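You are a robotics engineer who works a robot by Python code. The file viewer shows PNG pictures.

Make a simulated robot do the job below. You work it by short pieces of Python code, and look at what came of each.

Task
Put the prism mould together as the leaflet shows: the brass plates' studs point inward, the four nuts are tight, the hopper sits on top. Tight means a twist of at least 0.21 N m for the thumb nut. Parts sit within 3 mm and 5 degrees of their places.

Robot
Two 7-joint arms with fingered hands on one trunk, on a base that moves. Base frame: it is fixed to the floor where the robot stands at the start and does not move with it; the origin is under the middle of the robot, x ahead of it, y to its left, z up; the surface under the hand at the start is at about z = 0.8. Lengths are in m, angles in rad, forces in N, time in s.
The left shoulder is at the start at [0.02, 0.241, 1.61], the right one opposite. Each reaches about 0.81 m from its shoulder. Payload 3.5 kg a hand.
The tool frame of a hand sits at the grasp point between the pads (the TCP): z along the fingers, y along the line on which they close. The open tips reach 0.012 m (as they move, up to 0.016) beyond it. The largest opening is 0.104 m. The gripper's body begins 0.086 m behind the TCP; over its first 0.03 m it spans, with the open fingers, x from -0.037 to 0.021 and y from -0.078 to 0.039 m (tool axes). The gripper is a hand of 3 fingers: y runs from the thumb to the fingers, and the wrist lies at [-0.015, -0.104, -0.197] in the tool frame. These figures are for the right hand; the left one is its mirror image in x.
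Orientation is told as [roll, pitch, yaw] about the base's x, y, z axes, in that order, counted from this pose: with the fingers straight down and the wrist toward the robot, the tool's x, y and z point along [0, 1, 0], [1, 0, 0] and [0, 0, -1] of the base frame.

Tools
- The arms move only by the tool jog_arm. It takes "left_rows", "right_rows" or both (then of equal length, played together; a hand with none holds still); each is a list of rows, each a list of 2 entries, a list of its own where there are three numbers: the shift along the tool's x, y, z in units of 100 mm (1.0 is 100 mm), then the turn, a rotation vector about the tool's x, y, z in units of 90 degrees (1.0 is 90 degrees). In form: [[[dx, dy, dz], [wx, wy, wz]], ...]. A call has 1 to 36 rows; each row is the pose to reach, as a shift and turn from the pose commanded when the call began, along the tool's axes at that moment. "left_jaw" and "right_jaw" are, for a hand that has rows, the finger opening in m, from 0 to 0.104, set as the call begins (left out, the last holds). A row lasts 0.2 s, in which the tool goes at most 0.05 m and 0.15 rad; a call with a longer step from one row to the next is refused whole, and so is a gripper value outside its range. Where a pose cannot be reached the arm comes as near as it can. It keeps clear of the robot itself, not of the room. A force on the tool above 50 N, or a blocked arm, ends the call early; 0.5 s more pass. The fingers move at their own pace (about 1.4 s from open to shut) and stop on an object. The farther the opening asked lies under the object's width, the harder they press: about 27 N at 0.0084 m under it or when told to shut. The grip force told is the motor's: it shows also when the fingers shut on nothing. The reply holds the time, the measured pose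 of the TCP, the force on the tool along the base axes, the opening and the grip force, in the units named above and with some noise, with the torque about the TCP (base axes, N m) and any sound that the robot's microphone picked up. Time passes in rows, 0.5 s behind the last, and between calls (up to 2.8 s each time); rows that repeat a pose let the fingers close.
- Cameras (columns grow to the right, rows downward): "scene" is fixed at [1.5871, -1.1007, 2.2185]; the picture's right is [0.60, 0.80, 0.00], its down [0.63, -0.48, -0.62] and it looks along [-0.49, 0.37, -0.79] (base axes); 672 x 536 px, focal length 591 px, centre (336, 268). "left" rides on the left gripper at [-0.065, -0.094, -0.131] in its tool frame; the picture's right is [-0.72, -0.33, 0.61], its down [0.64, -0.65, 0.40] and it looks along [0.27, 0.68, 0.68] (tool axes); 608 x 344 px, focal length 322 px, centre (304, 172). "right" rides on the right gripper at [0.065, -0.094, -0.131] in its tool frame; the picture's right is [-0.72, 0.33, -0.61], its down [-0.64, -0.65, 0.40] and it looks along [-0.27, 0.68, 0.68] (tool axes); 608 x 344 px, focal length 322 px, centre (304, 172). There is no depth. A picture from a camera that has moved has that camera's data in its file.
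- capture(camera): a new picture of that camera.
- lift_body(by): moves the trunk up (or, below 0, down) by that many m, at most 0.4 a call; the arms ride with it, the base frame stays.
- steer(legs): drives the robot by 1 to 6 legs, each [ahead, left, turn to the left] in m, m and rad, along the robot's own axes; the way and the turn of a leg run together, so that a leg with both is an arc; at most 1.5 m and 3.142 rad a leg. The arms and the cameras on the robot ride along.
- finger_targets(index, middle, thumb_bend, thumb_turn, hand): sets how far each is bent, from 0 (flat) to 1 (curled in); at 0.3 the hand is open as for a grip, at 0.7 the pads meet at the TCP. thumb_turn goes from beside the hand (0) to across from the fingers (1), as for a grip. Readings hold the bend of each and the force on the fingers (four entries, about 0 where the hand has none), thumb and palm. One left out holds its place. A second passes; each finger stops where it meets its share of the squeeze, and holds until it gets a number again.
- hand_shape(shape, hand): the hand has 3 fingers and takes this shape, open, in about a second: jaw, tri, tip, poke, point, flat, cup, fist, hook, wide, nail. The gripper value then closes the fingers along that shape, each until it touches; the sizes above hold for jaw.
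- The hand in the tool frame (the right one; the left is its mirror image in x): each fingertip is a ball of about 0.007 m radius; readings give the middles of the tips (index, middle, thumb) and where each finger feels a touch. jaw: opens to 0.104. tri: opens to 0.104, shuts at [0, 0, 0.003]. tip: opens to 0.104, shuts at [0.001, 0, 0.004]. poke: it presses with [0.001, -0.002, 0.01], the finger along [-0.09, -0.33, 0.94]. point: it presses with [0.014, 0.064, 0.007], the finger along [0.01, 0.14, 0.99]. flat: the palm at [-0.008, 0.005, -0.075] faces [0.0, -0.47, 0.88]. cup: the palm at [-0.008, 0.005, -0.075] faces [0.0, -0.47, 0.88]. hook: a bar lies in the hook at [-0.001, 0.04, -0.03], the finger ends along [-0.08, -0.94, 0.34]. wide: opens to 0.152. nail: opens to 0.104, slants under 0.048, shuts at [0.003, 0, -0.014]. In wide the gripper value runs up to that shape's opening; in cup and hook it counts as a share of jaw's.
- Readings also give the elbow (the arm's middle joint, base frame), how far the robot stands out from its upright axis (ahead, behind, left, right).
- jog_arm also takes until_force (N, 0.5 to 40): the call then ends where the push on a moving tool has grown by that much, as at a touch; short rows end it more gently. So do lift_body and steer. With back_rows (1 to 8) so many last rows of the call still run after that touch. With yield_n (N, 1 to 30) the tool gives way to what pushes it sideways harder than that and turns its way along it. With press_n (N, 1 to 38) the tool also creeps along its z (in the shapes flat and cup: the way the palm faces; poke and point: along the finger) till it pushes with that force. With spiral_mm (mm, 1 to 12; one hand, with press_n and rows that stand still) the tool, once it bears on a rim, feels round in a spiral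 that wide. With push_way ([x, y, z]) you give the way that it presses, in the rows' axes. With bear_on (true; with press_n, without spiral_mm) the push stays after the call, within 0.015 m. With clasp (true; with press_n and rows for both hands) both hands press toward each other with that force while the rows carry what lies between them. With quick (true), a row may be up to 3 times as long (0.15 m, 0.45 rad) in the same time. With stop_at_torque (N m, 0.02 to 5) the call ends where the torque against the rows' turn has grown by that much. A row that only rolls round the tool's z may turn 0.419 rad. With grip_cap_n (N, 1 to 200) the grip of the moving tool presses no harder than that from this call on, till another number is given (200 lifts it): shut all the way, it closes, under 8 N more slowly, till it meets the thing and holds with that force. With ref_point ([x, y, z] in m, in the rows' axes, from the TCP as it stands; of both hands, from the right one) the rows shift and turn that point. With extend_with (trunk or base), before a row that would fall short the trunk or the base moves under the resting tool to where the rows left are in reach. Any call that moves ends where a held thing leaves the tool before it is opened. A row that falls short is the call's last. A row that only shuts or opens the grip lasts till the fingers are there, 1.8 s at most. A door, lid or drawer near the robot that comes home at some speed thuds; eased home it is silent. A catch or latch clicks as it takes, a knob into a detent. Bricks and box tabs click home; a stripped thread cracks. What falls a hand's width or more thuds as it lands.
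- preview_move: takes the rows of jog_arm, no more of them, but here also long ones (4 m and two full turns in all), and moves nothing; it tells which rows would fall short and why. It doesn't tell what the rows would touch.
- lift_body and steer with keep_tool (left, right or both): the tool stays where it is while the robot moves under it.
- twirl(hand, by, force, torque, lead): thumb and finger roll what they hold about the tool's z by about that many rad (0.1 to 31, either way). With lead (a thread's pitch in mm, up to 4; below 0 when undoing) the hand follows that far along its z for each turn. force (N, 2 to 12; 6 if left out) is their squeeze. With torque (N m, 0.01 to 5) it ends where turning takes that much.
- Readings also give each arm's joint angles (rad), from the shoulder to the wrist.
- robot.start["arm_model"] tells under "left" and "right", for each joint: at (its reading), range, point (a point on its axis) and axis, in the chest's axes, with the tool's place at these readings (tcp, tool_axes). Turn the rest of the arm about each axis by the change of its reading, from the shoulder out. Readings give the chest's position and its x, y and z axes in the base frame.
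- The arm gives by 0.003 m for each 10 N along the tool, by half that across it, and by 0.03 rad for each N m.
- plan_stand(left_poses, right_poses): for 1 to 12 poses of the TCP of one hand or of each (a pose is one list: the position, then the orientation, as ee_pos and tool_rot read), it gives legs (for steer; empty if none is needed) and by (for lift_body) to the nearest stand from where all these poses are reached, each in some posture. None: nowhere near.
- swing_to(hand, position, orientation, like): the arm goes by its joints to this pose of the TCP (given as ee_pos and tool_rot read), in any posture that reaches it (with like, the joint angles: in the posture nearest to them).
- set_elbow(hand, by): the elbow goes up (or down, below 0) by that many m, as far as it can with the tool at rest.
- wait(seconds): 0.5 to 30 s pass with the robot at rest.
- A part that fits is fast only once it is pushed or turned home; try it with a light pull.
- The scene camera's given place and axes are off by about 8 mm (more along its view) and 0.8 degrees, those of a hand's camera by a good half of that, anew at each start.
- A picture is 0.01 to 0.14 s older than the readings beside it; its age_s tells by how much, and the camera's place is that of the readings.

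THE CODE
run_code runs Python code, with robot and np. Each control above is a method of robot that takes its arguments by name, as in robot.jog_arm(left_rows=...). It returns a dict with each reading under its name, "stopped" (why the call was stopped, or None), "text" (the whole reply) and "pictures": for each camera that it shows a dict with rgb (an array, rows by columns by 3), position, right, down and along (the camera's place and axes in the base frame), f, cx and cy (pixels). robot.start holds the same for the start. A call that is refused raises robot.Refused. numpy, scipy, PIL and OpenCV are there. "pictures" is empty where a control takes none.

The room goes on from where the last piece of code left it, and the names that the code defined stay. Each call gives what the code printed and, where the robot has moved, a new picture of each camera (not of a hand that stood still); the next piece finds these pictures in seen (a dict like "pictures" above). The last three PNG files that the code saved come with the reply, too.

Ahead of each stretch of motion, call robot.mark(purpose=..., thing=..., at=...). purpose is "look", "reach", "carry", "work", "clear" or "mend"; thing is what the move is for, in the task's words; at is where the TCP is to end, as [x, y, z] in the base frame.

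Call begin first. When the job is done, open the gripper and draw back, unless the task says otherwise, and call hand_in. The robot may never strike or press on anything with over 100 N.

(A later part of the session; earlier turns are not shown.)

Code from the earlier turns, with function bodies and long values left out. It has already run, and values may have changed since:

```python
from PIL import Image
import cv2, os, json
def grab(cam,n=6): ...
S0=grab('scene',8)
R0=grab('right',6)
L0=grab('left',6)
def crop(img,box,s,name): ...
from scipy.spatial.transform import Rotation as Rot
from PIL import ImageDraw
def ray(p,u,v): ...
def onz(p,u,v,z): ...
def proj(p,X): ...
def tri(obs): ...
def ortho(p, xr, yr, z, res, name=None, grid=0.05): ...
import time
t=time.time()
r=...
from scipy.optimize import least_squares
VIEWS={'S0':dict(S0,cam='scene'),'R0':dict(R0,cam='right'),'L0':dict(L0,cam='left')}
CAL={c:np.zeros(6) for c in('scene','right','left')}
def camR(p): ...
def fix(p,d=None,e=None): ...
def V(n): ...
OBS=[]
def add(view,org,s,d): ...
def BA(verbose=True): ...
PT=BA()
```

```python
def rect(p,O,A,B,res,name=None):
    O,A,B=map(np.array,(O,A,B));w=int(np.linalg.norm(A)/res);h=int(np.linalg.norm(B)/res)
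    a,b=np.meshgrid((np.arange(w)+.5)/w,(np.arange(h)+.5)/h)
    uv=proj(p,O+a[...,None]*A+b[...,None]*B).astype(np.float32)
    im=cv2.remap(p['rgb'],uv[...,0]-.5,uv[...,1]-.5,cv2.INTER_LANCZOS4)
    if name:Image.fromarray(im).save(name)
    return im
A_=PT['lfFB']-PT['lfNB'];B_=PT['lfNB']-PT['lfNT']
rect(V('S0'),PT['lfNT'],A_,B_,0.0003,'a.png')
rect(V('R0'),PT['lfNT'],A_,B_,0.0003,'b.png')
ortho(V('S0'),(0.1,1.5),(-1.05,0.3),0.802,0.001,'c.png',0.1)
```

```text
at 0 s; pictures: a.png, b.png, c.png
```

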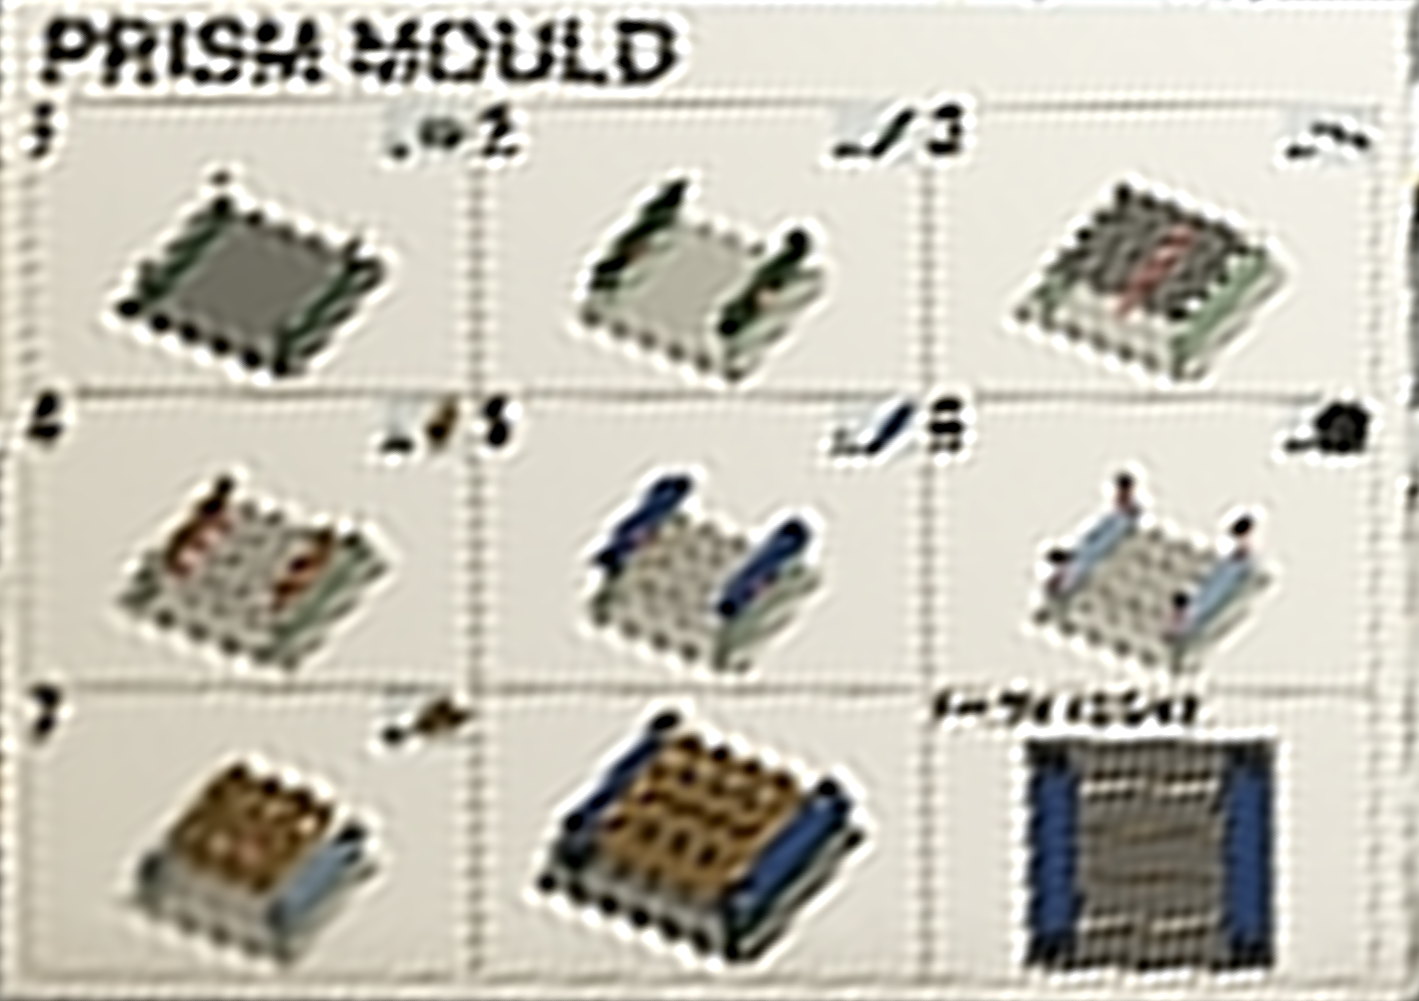

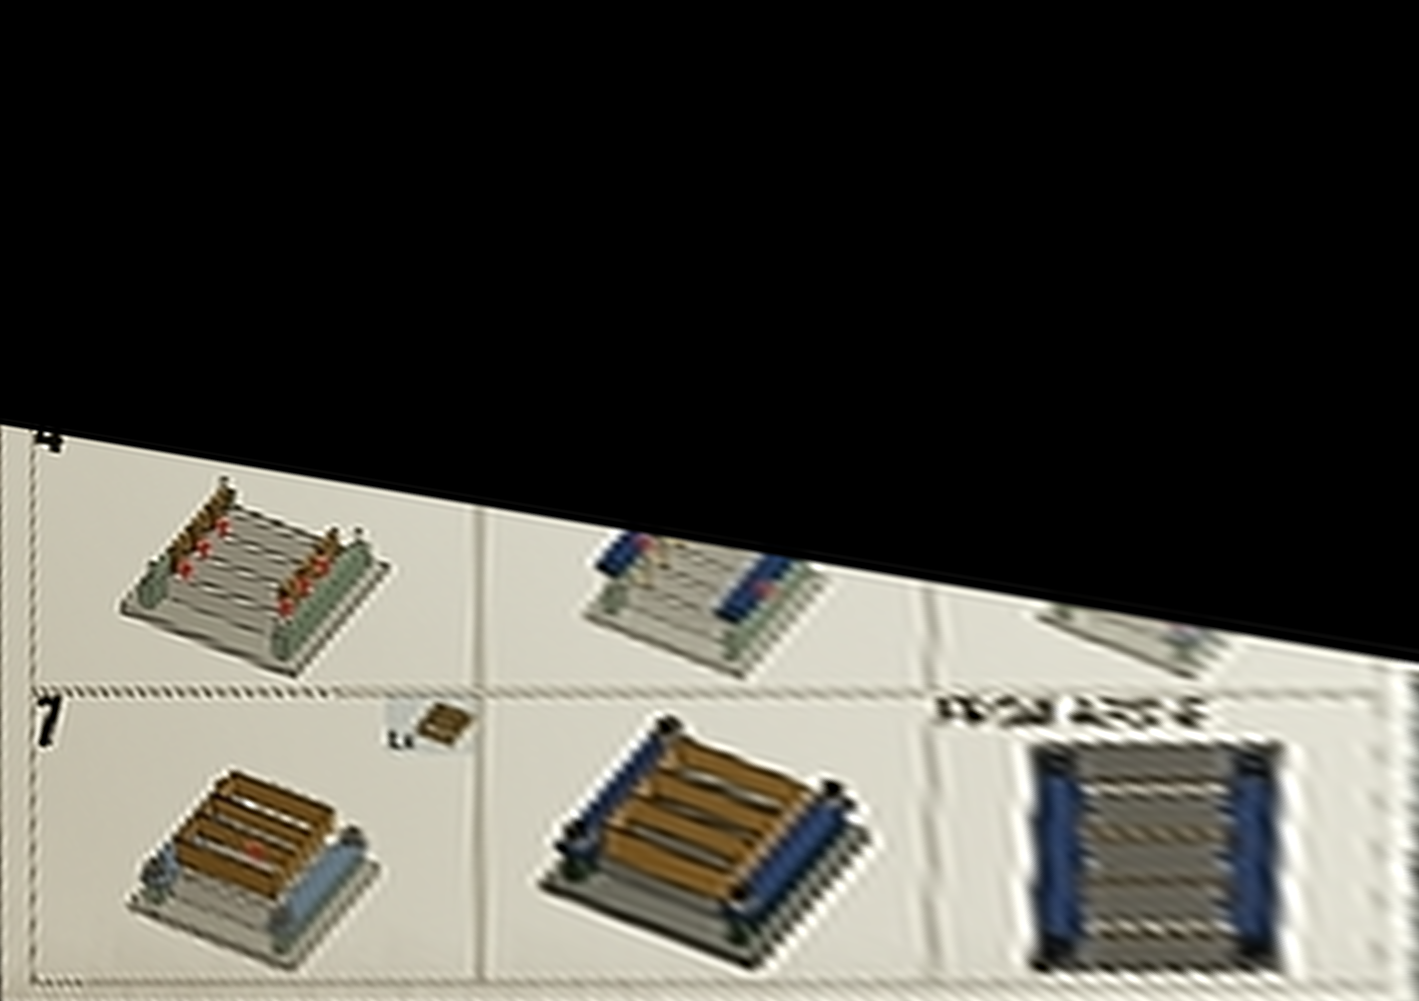

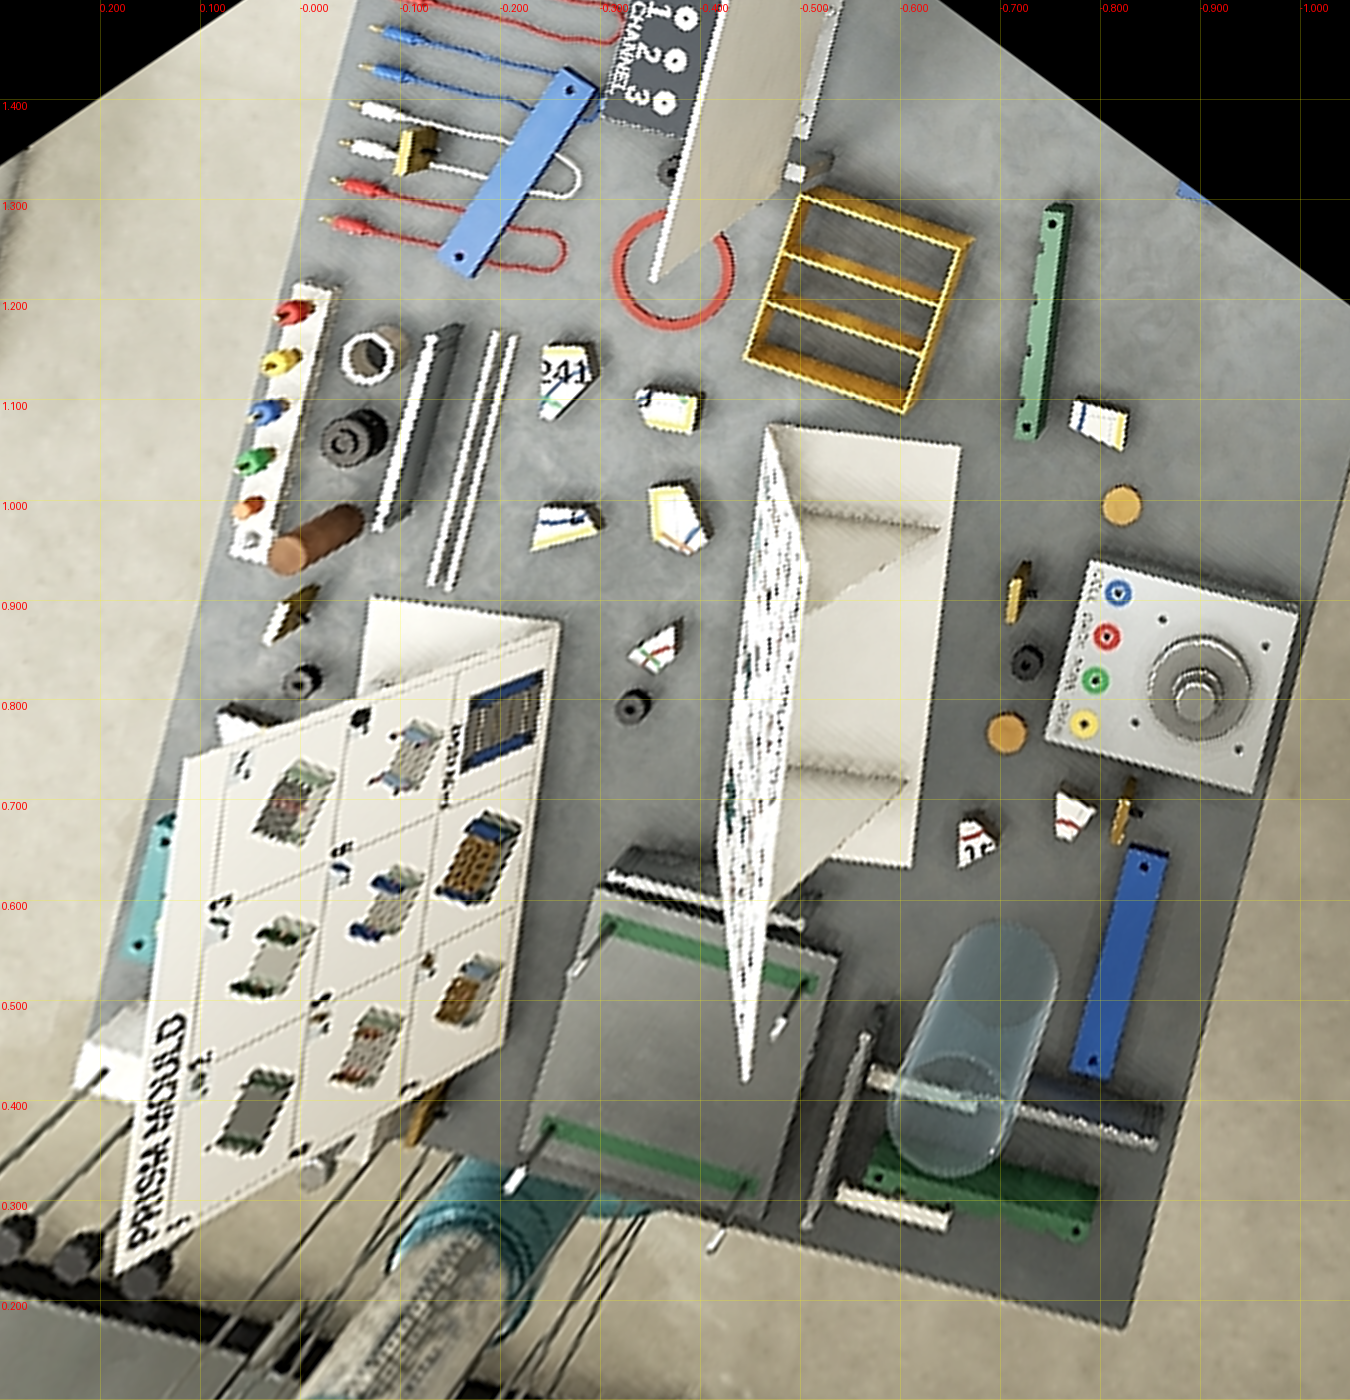

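```python
from scipy.spatial.transform import Slerp
TH=np.radians(-14.7)
def uv2xy(u,v): return np.array([u*np.cos(TH)-v*np.sin(TH),u*np.sin(TH)+v*np.cos(TH)])
def xy2uv(p): return np.array([p[0]*np.cos(TH)+p[1]*np.sin(TH),-p[0]*np.sin(TH)+p[1]*np.cos(TH)])
def T3(u,v,z): return np.array([*uv2xy(u,v),z])
R0m=np.array([[0,1,0],[1,0,0],[0,0,-1.]])
def rpy2R(r): return Rot.from_euler('xyz',r).as_matrix()@R0m
def R2rpy(R): return Rot.from_matrix(R@R0m.T).as_euler('xyz')
def Rz(a): return Rot.from_rotvec([0,0,a]).as_matrix()
def Ryaw(a): return Rz(a)@R0m
AM=robot.start['arm_model']
def fk(h,q):
    m=AM[h];R=np.eye(3);t=np.zeros(3);pts=[]
    for i in range(7):
        p=np.array(m['point'][i]);a=np.array(m['axis'][i]);a=a/np.linalg.norm(a)
        pts.append(R@p+t)
        Ri=Rot.from_rotvec(a*(q[i]-m['at'][i])).as_matrix()
        t=t+R@(p-Ri@p);R=R@Ri
    return R@np.array(m['tcp'])+t,R@np.array(m['tool_axes']).T,pts
def ik(h,pos,R,chest,q0):
    cp,cR=chest;pl=cR.T@(pos-cp);Rl=cR.T@R;rg=np.array(AM[h]['range'])
    def f(q):
        p,Rq,_=fk(h,q);return np.concatenate([(p-pl)*100,Rot.from_matrix(Rq@Rl.T).as_rotvec()*30,(q-q0)*0.05])
    s=least_squares(f,np.clip(q0,rg[:,0]+.02,rg[:,1]-.02),bounds=(rg[:,0]+.01,rg[:,1]-.01))
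    p,Rq,pts=fk(h,s.x)
    return s.x,np.linalg.norm(p-pl),np.min(np.minimum(s.x-rg[:,0],rg[:,1]-s.x)),cp+cR@pts[3]
ST=dict(robot.start)
print(xy2uv(onz(V('L0'),487,303,0)))
MY=np.radians(-16)
poses=[[*T3(0.48,-0.587,0.825),0,0,TH],[*T3(0.643,-0.258,0.84),0,0,MY],[*T3(0.433,-0.254,0.84),0,0,MY],[*T3(0.70,-0.245,0.83),0,0,MY],[*T3(0.5375,-0.18,0.84),0,0,MY+np.pi/2],[*T3(0.58,-0.633,0.83),0,0,TH],[*T3(0.51,-0.44,0.83),0,0,TH+np.pi/2]]
print(robot.plan_stand(right_poses=poses)['text'])
print(robot.plan_stand(right_poses=poses,left_poses=[poses[1],poses[2]])['text'])
for u0,v0,zc in[(0.12,-0.26,1.25),(0.08,-0.26,1.2)]:
    ch=(T3(u0,v0,zc),Rz(TH));print(u0,v0,zc)
    for p in poses:
        q,e,m,el=ik('right',np.array(p[:3]),rpy2R(p[3:]),ch,np.array(AM['right']['at']));print('  ',q.round(2),round(e,4),round(m,2),xy2uv(el),el[2].round(3))
crop(S0['rgb'],(160,190,280,280),10,'a.png')
```

```text
[0.4149 0.1727]
legs: [[0.15, -0.15, 0.0]]
by: -0.3
legs: [[0.0, -0.225, 0.0], [0.0, 0.0, -0.262]]
by: -0.5
0.12 -0.26 1.25
   [-0.26  0.58 -0.01  2.08  0.38 -1.12  0.31] 0.0 0.43 [ 0.1042 -0.6662] 0.999
   [ 0.48 -0.28 -0.43  1.23 -0.36 -1.22  0.55] 0.0 0.12 [ 0.2946 -0.4052] 1.008
   [-0.25 -0.28 -0.66  1.98 -0.69 -1.34  0.48] 0.0 0.12 [ 0.0923 -0.4004] 0.968
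   [ 0.76 -0.33 -0.41  0.73 -0.32 -1.    0.65] 0.0 0.07 [ 0.3527 -0.3926] 1.063
   [ 0.57 -0.14 -0.6   1.21  0.73 -1.36 -0.93] 0.0 0.26 [ 0.3203 -0.4425] 1.014
   [ 0.12  0.6  -0.08  1.69  0.52 -1.09  0.15] 0.0 0.83 [ 0.1974 -0.6692] 1.005
   [ 0.34  0.45 -0.35  1.59  1.14 -1.53 -1.19] 0.0 0.48 [ 0.2577 -0.6216] 0.998
0.08 -0.26 1.2
   [-0.06  0.62 -0.04  2.08  0.45 -1.29  0.33] 0.0 0.43 [ 0.1144 -0.6745] 0.952
   [ 0.66 -0.29 -0.41  1.13 -0.28 -1.28  0.53] 0.0 0.11 [ 0.2965 -0.4037] 0.991
   [-0.05 -0.31 -0.64  1.99 -0.62 -1.53  0.43] 0.0 0.09 [ 0.1084 -0.3917] 0.917
   [ 1.01 -0.36 -0.4   0.46 -0.21 -0.96  0.65] 0.0 0.04 [ 0.3505 -0.3848] 1.075
   [ 0.73 -0.19 -0.52  1.1   0.74 -1.44 -0.95] 0.0 0.21 [ 0.3137 -0.4289] 0.998
   [ 0.3   0.59 -0.1   1.64  0.54 -1.23  0.13] 0.0 0.78 [ 0.2027 -0.6656] 0.968
   [ 0.5   0.4  -0.33  1.52  1.14 -1.65 -1.16] 0.0 0.36 [ 0.2597 -0.6096] 0.967
at 0 s; pictures: scene, a.png
```

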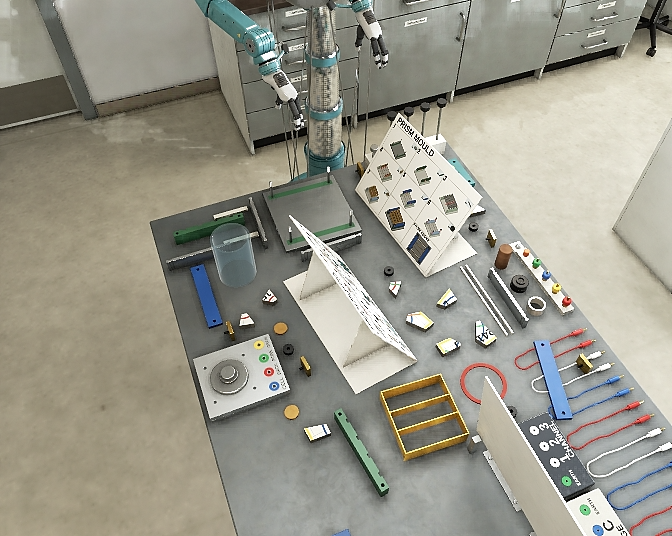

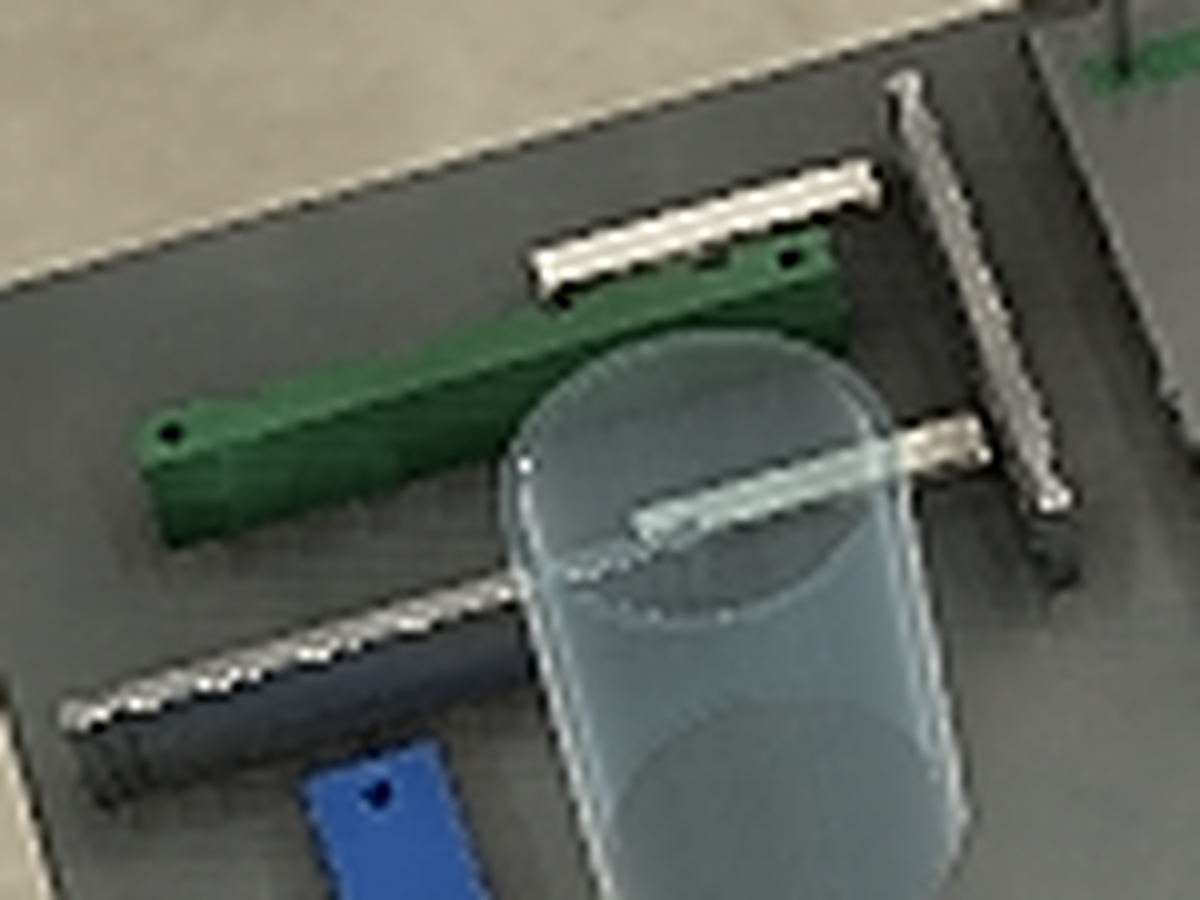

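```python
LOG=[]
def upd(r,show=('right','left')):
    for k,v in r.items():
        if k not in('pictures','text'):ST[k]=v
    LOG.append({k:v for k,v in r.items() if k!='pictures'})
    s=f"t={r.get('time_s')} stopped={r.get('stopped')}"
    for h in show:
        if h+'_ee_pos' in r:
            p=np.array(r[h+'_ee_pos'])
            s+=f"\n {h}: pos {p} uv {xy2uv(p)} rpy° {np.degrees(r[h+'_tool_rot']).round(2)} F {r[h+'_wrist_force']} T {r.get(h+'_torque')} w {r[h+'_grip_width']} gf {r[h+'_finger_force']} ff {r.get(h+'_finger forces')}"
    known=set(robot.start.keys())
    ex={k:v for k,v in r.items() if k not in known}
    if ex:s+=f"\n extra {ex}"
    print(s);return r
def pose(h): return np.array(ST[h+'_ee_pos'],float),rpy2R(ST[h+'_tool_rot'])
def base(): return np.array(ST['robot x, y, heading'],float)
def body():
    b=base();print('base uv',xy2uv(b),'hd',np.degrees(b[2]).round(2),'chest',xy2uv(ST['chest position']),ST['chest position'][2],ST['chest axes'],'out',ST['stands out'],'trunk',ST['trunk travel left (down, up)'])
    for h in('right','left'):print(' ',h,'q',ST[h+'_joint angles'],'elbow',xy2uv(ST[h+'_elbow']),ST[h+'_elbow'][2])
def legs_to(wps):
    b=base().copy();L=[]
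    for u,v,hd in wps:
        xy=uv2xy(u,v);hd=TH+np.radians(hd);th=(hd-b[2]+np.pi)%(2*np.pi)-np.pi
        d=Rz(-b[2])[:2,:2]@(xy-b[:2])
        if abs(th)>1e-6:
            Vm=np.array([[np.sin(th),-(1-np.cos(th))],[1-np.cos(th),np.sin(th)]])/th;d=np.linalg.solve(Vm,d)
        L.append([float(d[0]),float(d[1]),float(th)]);b=np.array([*xy,hd])
    return L
def dense(start,wps,rad):
    P=[start[0]]+[np.array(w[0],float) for w in wps];Rs=[start[1]]
    for w in wps:Rs.append(Rs[-1] if w[1] is None else w[1])
    n=len(P);sl=Slerp(np.arange(n),Rot.from_matrix(np.array(Rs)));P=np.array(P)
    ln=np.linalg.norm(np.diff(P,axis=0),axis=1)+1e-9
    ts=np.linspace(0,n-1,120*(n-1)+1)
    pos=np.stack([np.interp(ts,np.arange(n),P[:,k]) for k in range(3)],1)
    for i in range(1,n-1):
        r=min(rad,.45*ln[i-1],.45*ln[i]);a=i-r/ln[i-1];b=i+r/ln[i]
        A=P[i]+(P[i-1]-P[i])*r/ln[i-1];B=P[i]+(P[i+1]-P[i])*r/ln[i]
        m=(ts>a)&(ts<b);s=np.where(ts[m]<i,.5*(ts[m]-a)/(i-a),.5+.5*(ts[m]-i)/(b-i))[:,None]
        pos[m]=(1-s)**2*A+2*s*(1-s)*P[i]+s**2*B
    return pos,sl(ts)
def mkrows(paths,v=0.04,w=0.13,rad=0.04,hold=0,ease=True,n=None):
    D={}
    for h,wps in paths.items():
        pos,rs=dense(pose(h),wps,rad)
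        c=np.maximum(np.linalg.norm(np.diff(pos,axis=0),axis=1)/v,(rs[1:]*rs[:-1].inv()).magnitude()/w)+1e-9
        D[h]=(pos,rs,np.concatenate([[0],np.cumsum(c)]))
    C=max(d[2][-1] for d in D.values())
    N=n or max(1,int(np.ceil(C+(1.5 if ease else 0))))
    st=np.ones(N)
    if ease and N>=4: st[0]=.55;st[-1]=.3;st[-2]=.7
    elif ease and N>=2: st[-1]=.5
    fr=np.cumsum(st)/st.sum();out={}
    for h,(pos,rs,c) in D.items():
        p0,Ra=pose(h);s=fr*c[-1];idx=np.interp(s,c,np.arange(len(c)))
        pp=np.stack([np.interp(idx,np.arange(len(c)),pos[:,k]) for k in range(3)],1)
        rr=Slerp(np.arange(len(c)),rs)(idx)
        rows=[[(Ra.T@(p-p0)/0.1).tolist(),(Rot.from_matrix(Ra.T@r.as_matrix()).as_rotvec()/(np.pi/2)).tolist()] for p,r in zip(pp,rr)]
        out[h+'_rows']=rows+[rows[-1]]*hold
    return out
def prev(paths,**k):
    rows=mkrows(paths,**k);r=robot.preview_move(**rows);print(len(list(rows.values())[0]),'rows:',r['text']);return r
def go(paths,v=0.04,w=0.13,rad=0.04,hold=0,ease=True,n=None,**kw):
    rows=mkrows(paths,v,w,rad,hold,ease,n)
    return upd(robot.jog_arm(**rows,**kw),show=list(paths))
def snap(name,cam,n=6):
    q=grab(cam,n);q['cam']=cam
    if cam!='scene':q['tool']=pose(cam);q['tips']=np.array(ST[cam+'_fingertips'])
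    VIEWS[name]=q;Image.fromarray(q['rgb']).save(f'v_{name}.jpg',quality=97);return q
def mark(purpose,thing,at): robot.mark(purpose=purpose,thing=thing,at=[float(a) for a in at])
mark('reach','green end wall',T3(0.48,-0.587,0.83))
L=legs_to([(0.08,-0.24,0)]);print(L)
r=upd(robot.steer(legs=L,keep_tool='left'));body();print(r['text'])
```

```text
[[0.04860313723800881, -0.24684329769275323, -0.25656340004316647]]
t=5.8 stopped=None
 right: pos [ 0.2267 -0.6625  1.0862] uv [ 0.3874 -0.5833] rpy° [  0.11   0.   -14.95] F [1.2, 0.3, -0.2] T [-0.03, -0.02, 0.06] w 0.1036 gf 0.0 ff [0.1, 0.0, 0.0, 0.1, 0.1, 0.0]
 left: pos [ 0.2834 -0.0187  1.1482] uv [0.2789 0.0538] rpy° [ 0.    0.   -0.34] F [-0.7, -1.0, -0.7] T [-0.04, 0.02, 0.0] w 0.1038 gf 0.1 ff [0.0, 0.1, 0.1, 0.0, 0.0, 0.1]
base uv [ 0.0829 -0.238 ] hd -15.18 chest [ 0.0783 -0.2392] 1.6104 [[0.9661, -0.2582, -0.0007], [0.2582, 0.9661, 0.0002], [0.0006, -0.0004, 1.0]] out [0.386, 0.24, 0.576, 0.456] trunk [-0.705, 0.049]
  right q [-0.424, 0.518, -0.026, 1.855, 0.319, -0.75, 0.237] elbow [ 0.0148 -0.6277] 1.3603
  left q [-0.429, 1.127, -0.77, 2.346, -0.372, -1.175, 1.648] elbow [0.0612 0.2638] 1.4678
time_s: 5.8
left_ee_pos: [0.2834, -0.0187, 1.1482]
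left_tool_rot: [0.0, 0.0, -0.006]
left_wrist_force: [-0.7, -1.0, -0.7]
left_torque: [-0.04, 0.02, 0.0]
left_grip_width: 0.1038
left_finger_force: 0.1
left_shape: jaw
left_bend: [0.3, 0.3, 0.3, 0.97]
left_finger forces: [0.0, 0.1, 0.1, 0.0, 0.0, 0.1]
left_fingertips: [[-0.0056, 0.0576, 0.0038], [0.0104, 0.0594, 0.0042], [-0.0007, -0.0591, 0.0019]]
left_joint angles: [-0.429, 1.127, -0.77, 2.346, -0.372, -1.175, 1.648]
left_elbow: [0.1261, 0.2396, 1.4678]
right_ee_pos: [0.2267, -0.6625, 1.0862]
right_tool_rot: [0.002, 0.0, -0.261]
right_wrist_force: [1.2, 0.3, -0.2]
right_torque: [-0.03, -0.02, 0.06]
right_grip_width: 0.1036
right_finger_force: 0.0
right_shape: jaw
right_bend: [0.3, 0.3, 0.3, 0.97]
right_finger forces: [0.1, 0.0, 0.0, 0.1, 0.1, 0.0]
right_fingertips: [[0.0061, 0.0575, 0.0028], [-0.0105, 0.0583, 0.0045], [0.0002, -0.0588, 0.0015]]
right_joint angles: [-0.424, 0.518, -0.026, 1.855, 0.319, -0.75, 0.237]
right_elbow: [-0.145, -0.6109, 1.3603]
trunk travel left (down, up): [-0.705, 0.049]
robot x, y, heading: [0.0198, -0.2512, -0.265]
stands out: [0.386, 0.24, 0.576, 0.456]
chest position: [0.015, -0.2512, 1.6104]
chest axes: [[0.9661, -0.2582, -0.0007], [0.2582, 0.9661, 0.0002], [0.0006, -0.0004, 1.0]]
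at 6 s; pictures: scene, right
```

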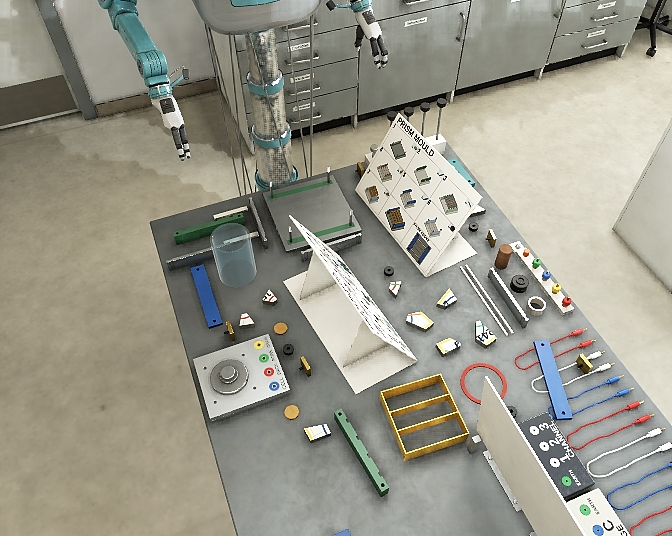

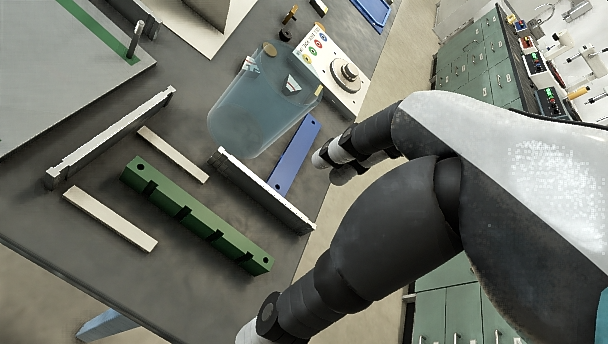

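```python
snap('R1','right',8)
def toolfromcam(p):
    h=p['cam'];sg=1 if h=='right' else -1
    return p['position'],p['tool'][0]+p['tool'][1]@np.array([sg*0.065,-0.094,-0.131]),p['tool'][1].T@camR(p)
print(toolfromcam(VIEWS['R1']))
VIEWS['R0']['tool']=(np.array(robot.start['right_ee_pos']),rpy2R(robot.start['right_tool_rot']))
VIEWS['L0']['tool']=(np.array(robot.start['left_ee_pos']),rpy2R(robot.start['left_tool_rot']))
print(toolfromcam(VIEWS['R0']));print(toolfromcam(VIEWS['L0']))
crop(VIEWS['R1']['rgb'],(30,70,330,290),5,'a.png')
crop(VIEWS['R1']['rgb'],(100,0,400,200),5,'b.png')
```

```text
(array([ 0.153 , -0.5765,  1.2169]), array([ 0.1526, -0.5757,  1.2173]), array([[-0.718 , -0.6416, -0.2698],
       [ 0.3265, -0.6529,  0.6835],
       [-0.6147,  0.4027,  0.6782]]))
(array([ 0.2158, -0.2784,  1.2163]), array([ 0.2161, -0.2781,  1.2159]), array([[-0.7207, -0.6387, -0.2695],
       [ 0.3239, -0.654 ,  0.6836],
       [-0.6129,  0.4053,  0.6783]]))
(array([ 0.1879, -0.0822,  1.2778]), array([ 0.1893, -0.0817,  1.2788]), array([[-0.7183,  0.6408,  0.271 ],
       [-0.3246, -0.6532,  0.684 ],
       [ 0.6153,  0.4034,  0.6773]]))
at 6 s; pictures: a.png, b.png
```

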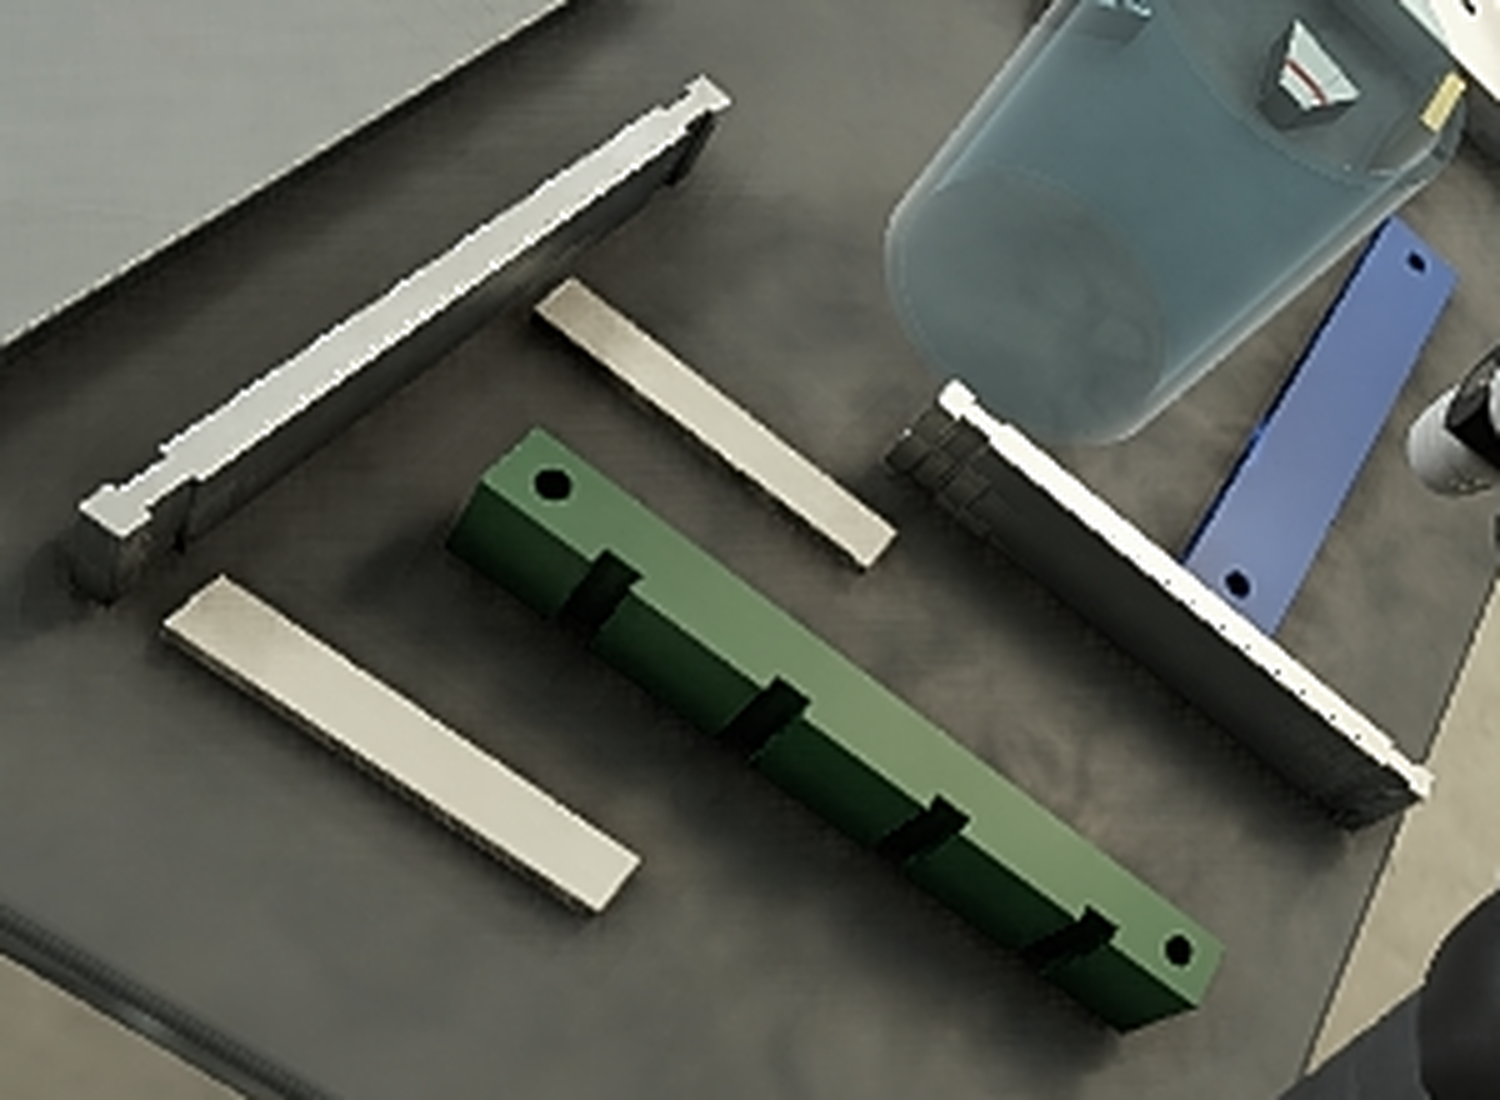

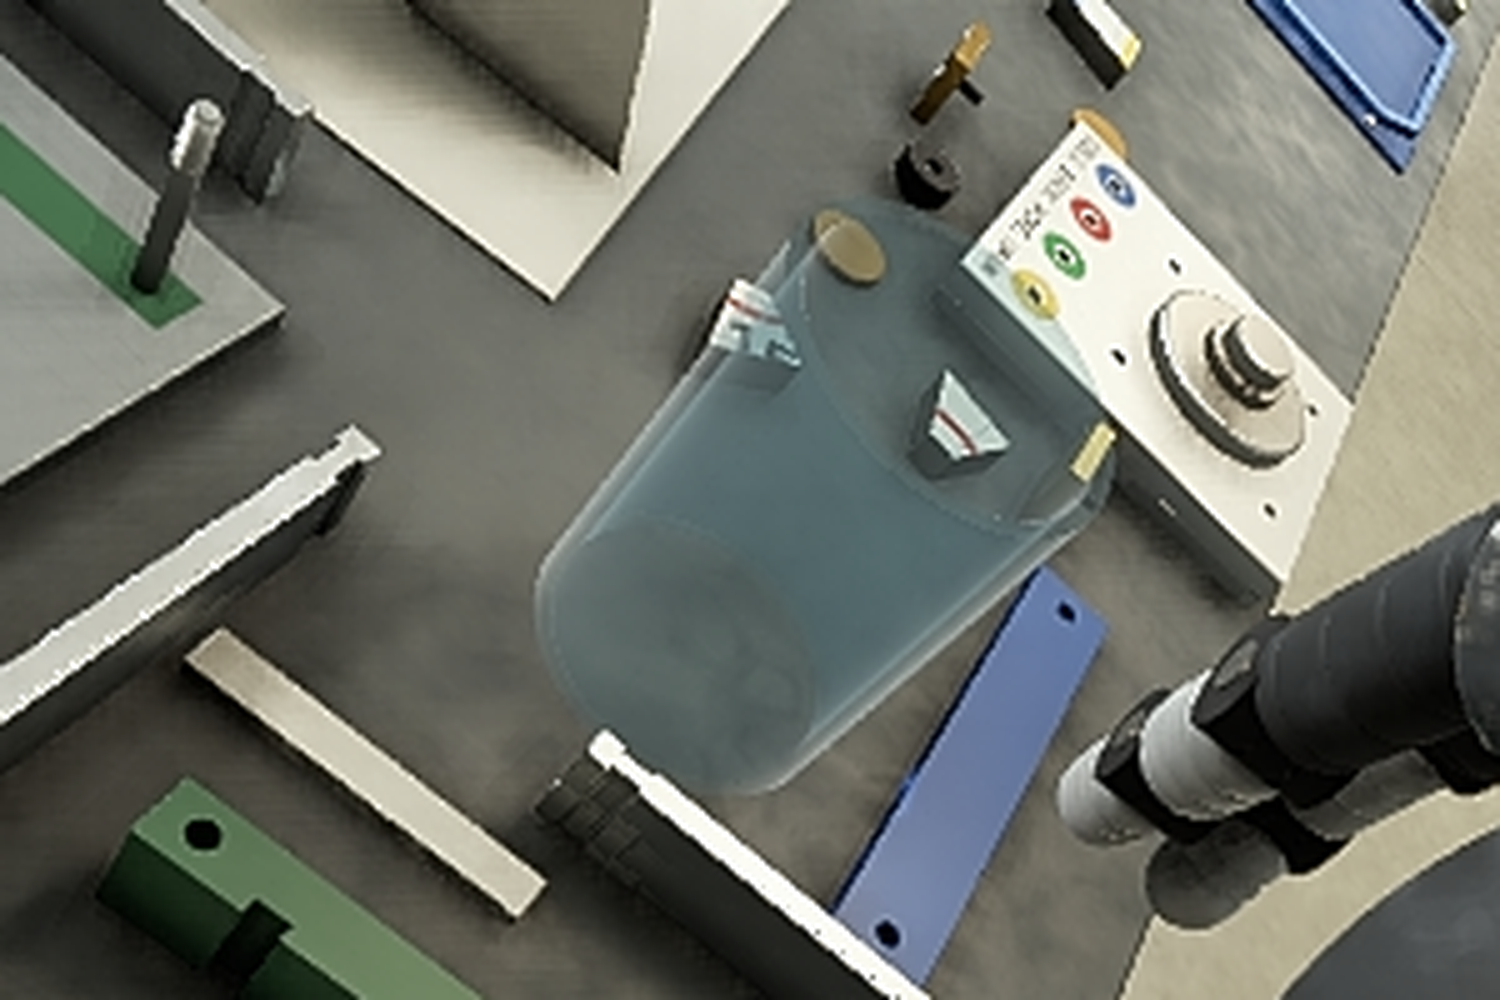

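```python
add('R1',(30,70),5,dict(g1L=(553,484),g1R=(1178,950),bl1n=(1237,583),bl1f=(1416,262)))
add('S0',(160,190),10,dict(g1L=(790,260),g1R=(171,433),bl1n=(378,794)))
add('R1',(100,0),5,dict(pFR=(286,311),sFRn=(158,329),sFRf=(204,301),tFR=(205,113),dvNL=(960,262),dvFL=(1085,120),dvNR=(1283,588),l2=(553,300),N3=(935,165)))
add('R0',(60,100),4,dict(sFRn=(1027,567),sFRf=(1049,538)))
add('S0',(140,150),4,dict(bl1f=(297,684),tFR=(601,310),dvNL=(516,738),dvFL=(601,958),dvNR=(212,835),l2=(571,524),N3=(594,793)))
PT=BA()
print(np.linalg.norm(PT['g1L']-PT['g1R']),np.linalg.norm(PT['bl1n']-PT['bl1f']),np.linalg.norm(PT['tFL']-PT['tFR']),np.linalg.norm(PT['tFL']-PT['tNL']))
r=upd(robot.lift_body(by=-0.14));body()
```

```text
{'scene': array([-0.0024,  0.0028,  0.0018, -0.0006, -0.0116, -0.0064]), 'right': array([ 0.0021,  0.0024, -0.0028,  0.0036, -0.0028,  0.0046]), 'left': array([-0.0037,  0.0023,  0.0081,  0.0007, -0.0087,  0.0117])}
rms 0.1968403184154137
N1 [ 0.8018 -0.3337  0.8164]
N2 [ 0.826  -0.0044  0.817 ]
N3 [ 0.8472 -0.7259  0.818 ]
b1a [ 0.3886 -0.1254  0.8352]
b1b [ 0.3844 -0.134   0.8378]
b1c [ 0.429  -0.1386  0.8364]
b1d [ 0.4276 -0.1474  0.8352]
bl1f [ 0.6431 -0.8425  0.8086]
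bl1n [ 0.4502 -0.7911  0.8082]
dvFL [ 0.9568 -0.7932  0.8286]
dvNL [ 0.7828 -0.7471  0.8253]
dvNR [ 0.726  -0.9506  0.8261]
g1L [ 0.3602 -0.5889  0.8376]
g1R [ 0.309  -0.7815  0.8382]
knob [ 0.4155 -0.0858  0.9014]
l2 [ 0.6362 -0.6069  0.8022]
lfFB [ 0.8844 -0.258   0.8059]
lfNB [ 0.4611 -0.2007  0.8034]
lfNT [ 0.4808 -0.0506  1.0645]
pFL [ 0.62   -0.2978  0.8135]
pFR [ 0.5509 -0.539   0.8127]
pNL [ 0.3628 -0.2236  0.8113]
sFLf [ 0.6014 -0.3064  0.8096]
sFLn [ 0.5816 -0.3012  0.8106]
sFRf [ 0.5354 -0.5205  0.8141]
sFRn [ 0.5161 -0.5154  0.8141]
sNLf [ 0.3996 -0.2477  0.8092]
sNLn [ 0.3798 -0.2425  0.8094]
tFL [ 0.5879 -0.3144  0.8794]
tFR [ 0.5318 -0.5048  0.8795]
tNL [ 0.3848 -0.2563  0.8817]
wFR [ 0.4329 -0.1145  0.8554]
wNR [ 0.3894 -0.1042  0.8569]
0.19928008999611155 0.19967439290349495 0.19846886386056545 0.21129182860450998
t=8.1 stopped=None
 right: pos [ 0.2259 -0.6619  0.9451] uv [ 0.3865 -0.5829] rpy° [  0.11   0.   -14.95] F [0.1, -0.7, -0.3] T [0.03, -0.01, -0.01] w 0.1036 gf 0.2 ff [0.1, 0.0, 0.0, 0.0, 0.0, 0.0]
 left: pos [ 0.2838 -0.0177  1.0076] uv [0.279  0.0549] rpy° [-0.11  0.   -0.34] F [0.5, 1.4, -0.1] T [-0.01, -0.01, 0.02] w 0.1038 gf 0.1 ff [0.0, 0.0, 0.1, 0.0, 0.0, 0.1]
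base uv [ 0.0829 -0.238 ] hd -15.18 chest [ 0.0818 -0.2394] 1.4715 [[0.966, -0.2582, -0.0096], [0.2582, 0.9661, 0.0], [0.0093, -0.0024, 1.0]] out [0.386, 0.24, 0.522, 0.458] trunk [-0.565, 0.189]
  right q [-0.428, 0.527, -0.03, 1.862, 0.314, -0.744, 0.251] elbow [ 0.0173 -0.6317] 1.2222
  left q [-0.778, 0.777, -0.272, 2.347, -0.318, -1.023, 1.201] elbow [-0.0344  0.2069] 1.2961
at 8 s; pictures: scene, right, left
```

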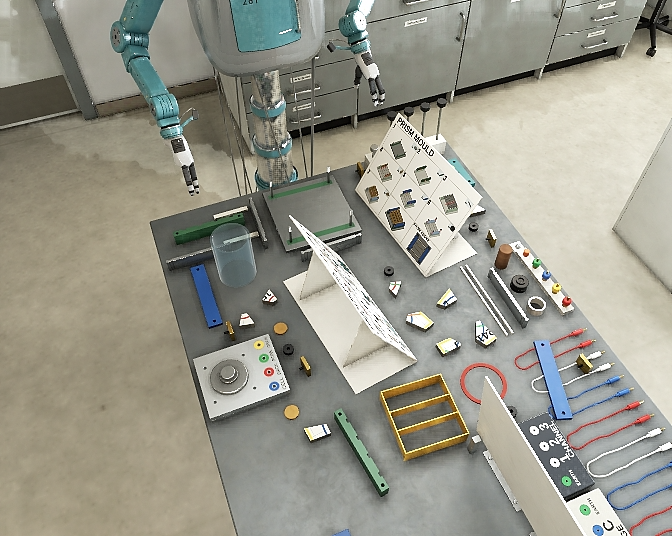

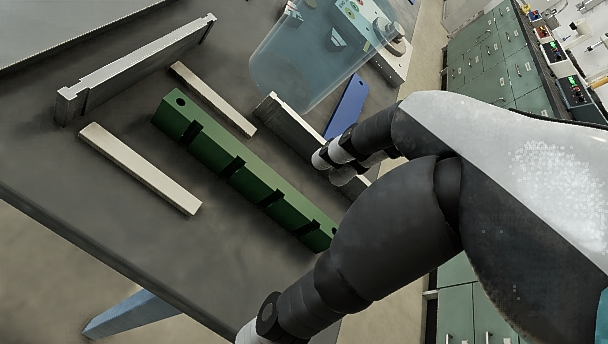

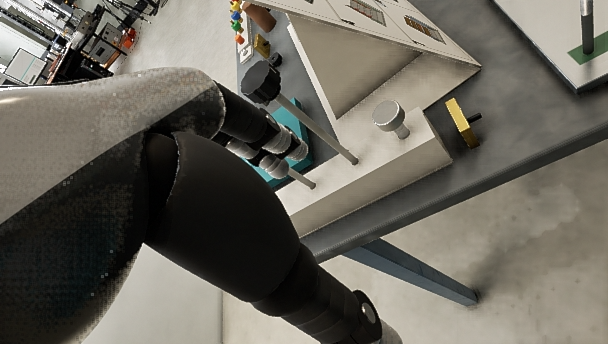

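```python
snap('R2','right',8);snap('L1','left',8)
for n in('R2','L1'):print(toolfromcam(VIEWS[n]))
from scipy.ndimage import map_coordinates,gaussian_filter1d
def samp(img,uv):
    return np.stack([map_coordinates(img[...,c],[uv[...,1]-.5,uv[...,0]-.5],order=3,mode='nearest',prefilter=False) for c in range(3)],-1)
from scipy.ndimage import spline_filter
def coef(n):
    p=VIEWS[n]
    if 'co' not in p: p['co']=np.stack([spline_filter(p['rgb'][...,c].astype(float),3) for c in range(3)],-1)
    return p['co']
def inpoly(uv,polys):
    m=np.zeros(len(uv),bool)
    for pl in polys:
        c=np.array(pl,np.float32);m|=np.array([cv2.pointPolygonTest(c,(float(a),float(b)),False)>=0 for a,b in uv],bool)
    return m
def meas_edge(n,a,b,k=2.0,ok=None,ming=6,sign=0):
    # a,b pixel ends; returns two fitted points on the picture's edge
    L=np.linalg.norm(b-a)
    if L<4:return None
    d=(b-a)/L;nn=np.array([-d[1],d[0]]);H,W=VIEWS[n]['rgb'].shape[:2]
    t=np.arange(1.5,L-1.4,1.0);P=a+t[:,None]*d
    m=(P[:,0]>3)&(P[:,0]<W-3)&(P[:,1]>3)&(P[:,1]<H-3)
    if ok is not None:m&=ok(t/L)
    if m.any():m[m]&=~inpoly(P[m],VIEWS[n].get('mask',[]))
    t=t[m];P=P[m]
    if len(t)<3:return None
    s=np.arange(-k-1,k+1.01,0.125);I=samp(coef(n),P[:,None,:]+s[None,:,None]*nn)
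    G=gaussian_filter1d(I,4,axis=1,order=1,mode='nearest')*8
    T=[];O=[];Wt=[]
    idx=[c for run in np.split(np.arange(len(t)),np.where(np.diff(t)>1.5)[0]+1) for c in np.array_split(run,max(1,len(run)//5))]
    for c in idx:
        if len(c)<2:continue
        g3=G[c].mean(0);g=np.linalg.norm(g3,axis=1)/1.73
        if sign:g=g*(np.sign(g3.sum(1))==sign)
        gg=g*np.exp(-.5*(s/(1.2*k))**2);gg[np.abs(s)>k]=0;j=int(gg.argmax())
        while 0<j<len(s)-1 and max(g[j-1],g[j+1])>g[j]: j+=1 if g[j+1]>g[j-1] else -1
        if j<=0 or j>=len(s)-1 or abs(s[j])>k or g[j]<ming:continue
        den=g[j-1]-2*g[j]+g[j+1];O.append(s[j]+(.125*.5*(g[j-1]-g[j+1])/den if den<0 else 0));T.append(t[c].mean());Wt.append(len(c))
    if not T:return None
    T,O,Wt=map(np.array,(T,O,Wt))
    if len(T)<4:
        if np.ptp(O)>.8:return None
        return [(a+T.mean()*d+O.mean()*nn,0.2+0.25/np.sqrt(len(T)))]
    sl=np.median([(O[j]-O[i])/(T[j]-T[i]) for i in range(len(T)) for j in range(i+1,len(T))]);c0=np.median(O-sl*T)
    inl=np.abs(O-sl*T-c0)<0.45
    if inl.sum()<max(3,0.45*len(T)):return None
    sl,c0=np.polyfit(T[inl],O[inl],1);tm=T[inl].mean();sd=T[inl].std()
    return [(a+x*d+(c0+sl*x)*nn,0.15+0.35/np.sqrt(inl.sum())) for x in(tm-sd,tm+sd)]
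def blob(n,uv,r,dark=True):
    img=VIEWS[n]['rgb'].astype(float).mean(2);uv=np.array(uv,float)
    if not dark:img=255-img
    for it in range(3):
        x0,y0=int(uv[0]-r-1),int(uv[1]-r-1);w=img[max(y0,0):y0+int(2*r)+3,max(x0,0):x0+int(2*r)+3]
        if x0<0 or y0<0 or w.shape!=(int(2*r)+3,)*2:return None
        Y,X=np.mgrid[:w.shape[0],:w.shape[1]];X=X+x0+.5;Y=Y+y0+.5;dd=np.hypot(X-uv[0],Y-uv[1])
        bg=np.percentile(w[(dd>r-1)&(dd<=r+.5)],60);lo=np.percentile(w[dd<r*.6],15)
        a=np.clip(((bg-w)/(bg-lo+1e-6)-.2)/.6,0,1)*(dd<=r);uv=np.array([(a*X).sum(),(a*Y).sum()])/a.sum()
    return uv,a.sum()
def show(n,box,s,name,segs=(),pts=(),gain=1.0,gam=1.0):
    x0,y0,x1,y1=[int(b) for b in box];img=VIEWS[n]['rgb']
    x0=max(x0,0);y0=max(y0,0);x1=min(x1,img.shape[1]);y1=min(y1,img.shape[0])
    a=(np.clip((img[y0:y1,x0:x1]/255.*gain),0,1)**gam*255).astype(np.uint8)
    I=Image.fromarray(a).resize((int((x1-x0)*s),int((y1-y0)*s)),Image.BICUBIC);D=ImageDraw.Draw(I,'RGBA')
    f=lambda p:((p[0]-x0)*s,(p[1]-y0)*s)
    for a,b in segs:D.line([f(a),f(b)],fill=(255,0,0,200))
    for p in pts:
        x,y=f(p);D.line([(x-4,y),(x+4,y)],fill=(0,255,255,255));D.line([(x,y-4),(x,y+4)],fill=(0,255,255,255))
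    if name:I.save(name)
    return I
show('R2',(40,0,360,260),5,'a.png',gam=0.6)
show('L1',(360,0,608,170),6,'b.png',gam=0.7)
ortho(V('R2'),(0.24,0.52),(-0.86,-0.46),0.838,0.0003,'c.png',0.05)
```

```text
(array([ 0.1527, -0.5753,  1.0765]), array([ 0.1518, -0.5751,  1.0762]), array([[-0.7183, -0.6415, -0.2693],
       [ 0.3264, -0.6525,  0.6839],
       [-0.6144,  0.4033,  0.6781]]))
(array([ 0.1891, -0.0826,  1.1393]), array([ 0.1894, -0.0819,  1.1387]), array([[-0.719 ,  0.6409,  0.269 ],
       [-0.3258, -0.6526,  0.6841],
       [ 0.614 ,  0.4042,  0.678 ]]))
at 8 s; pictures: a.png, b.png, c.png
```

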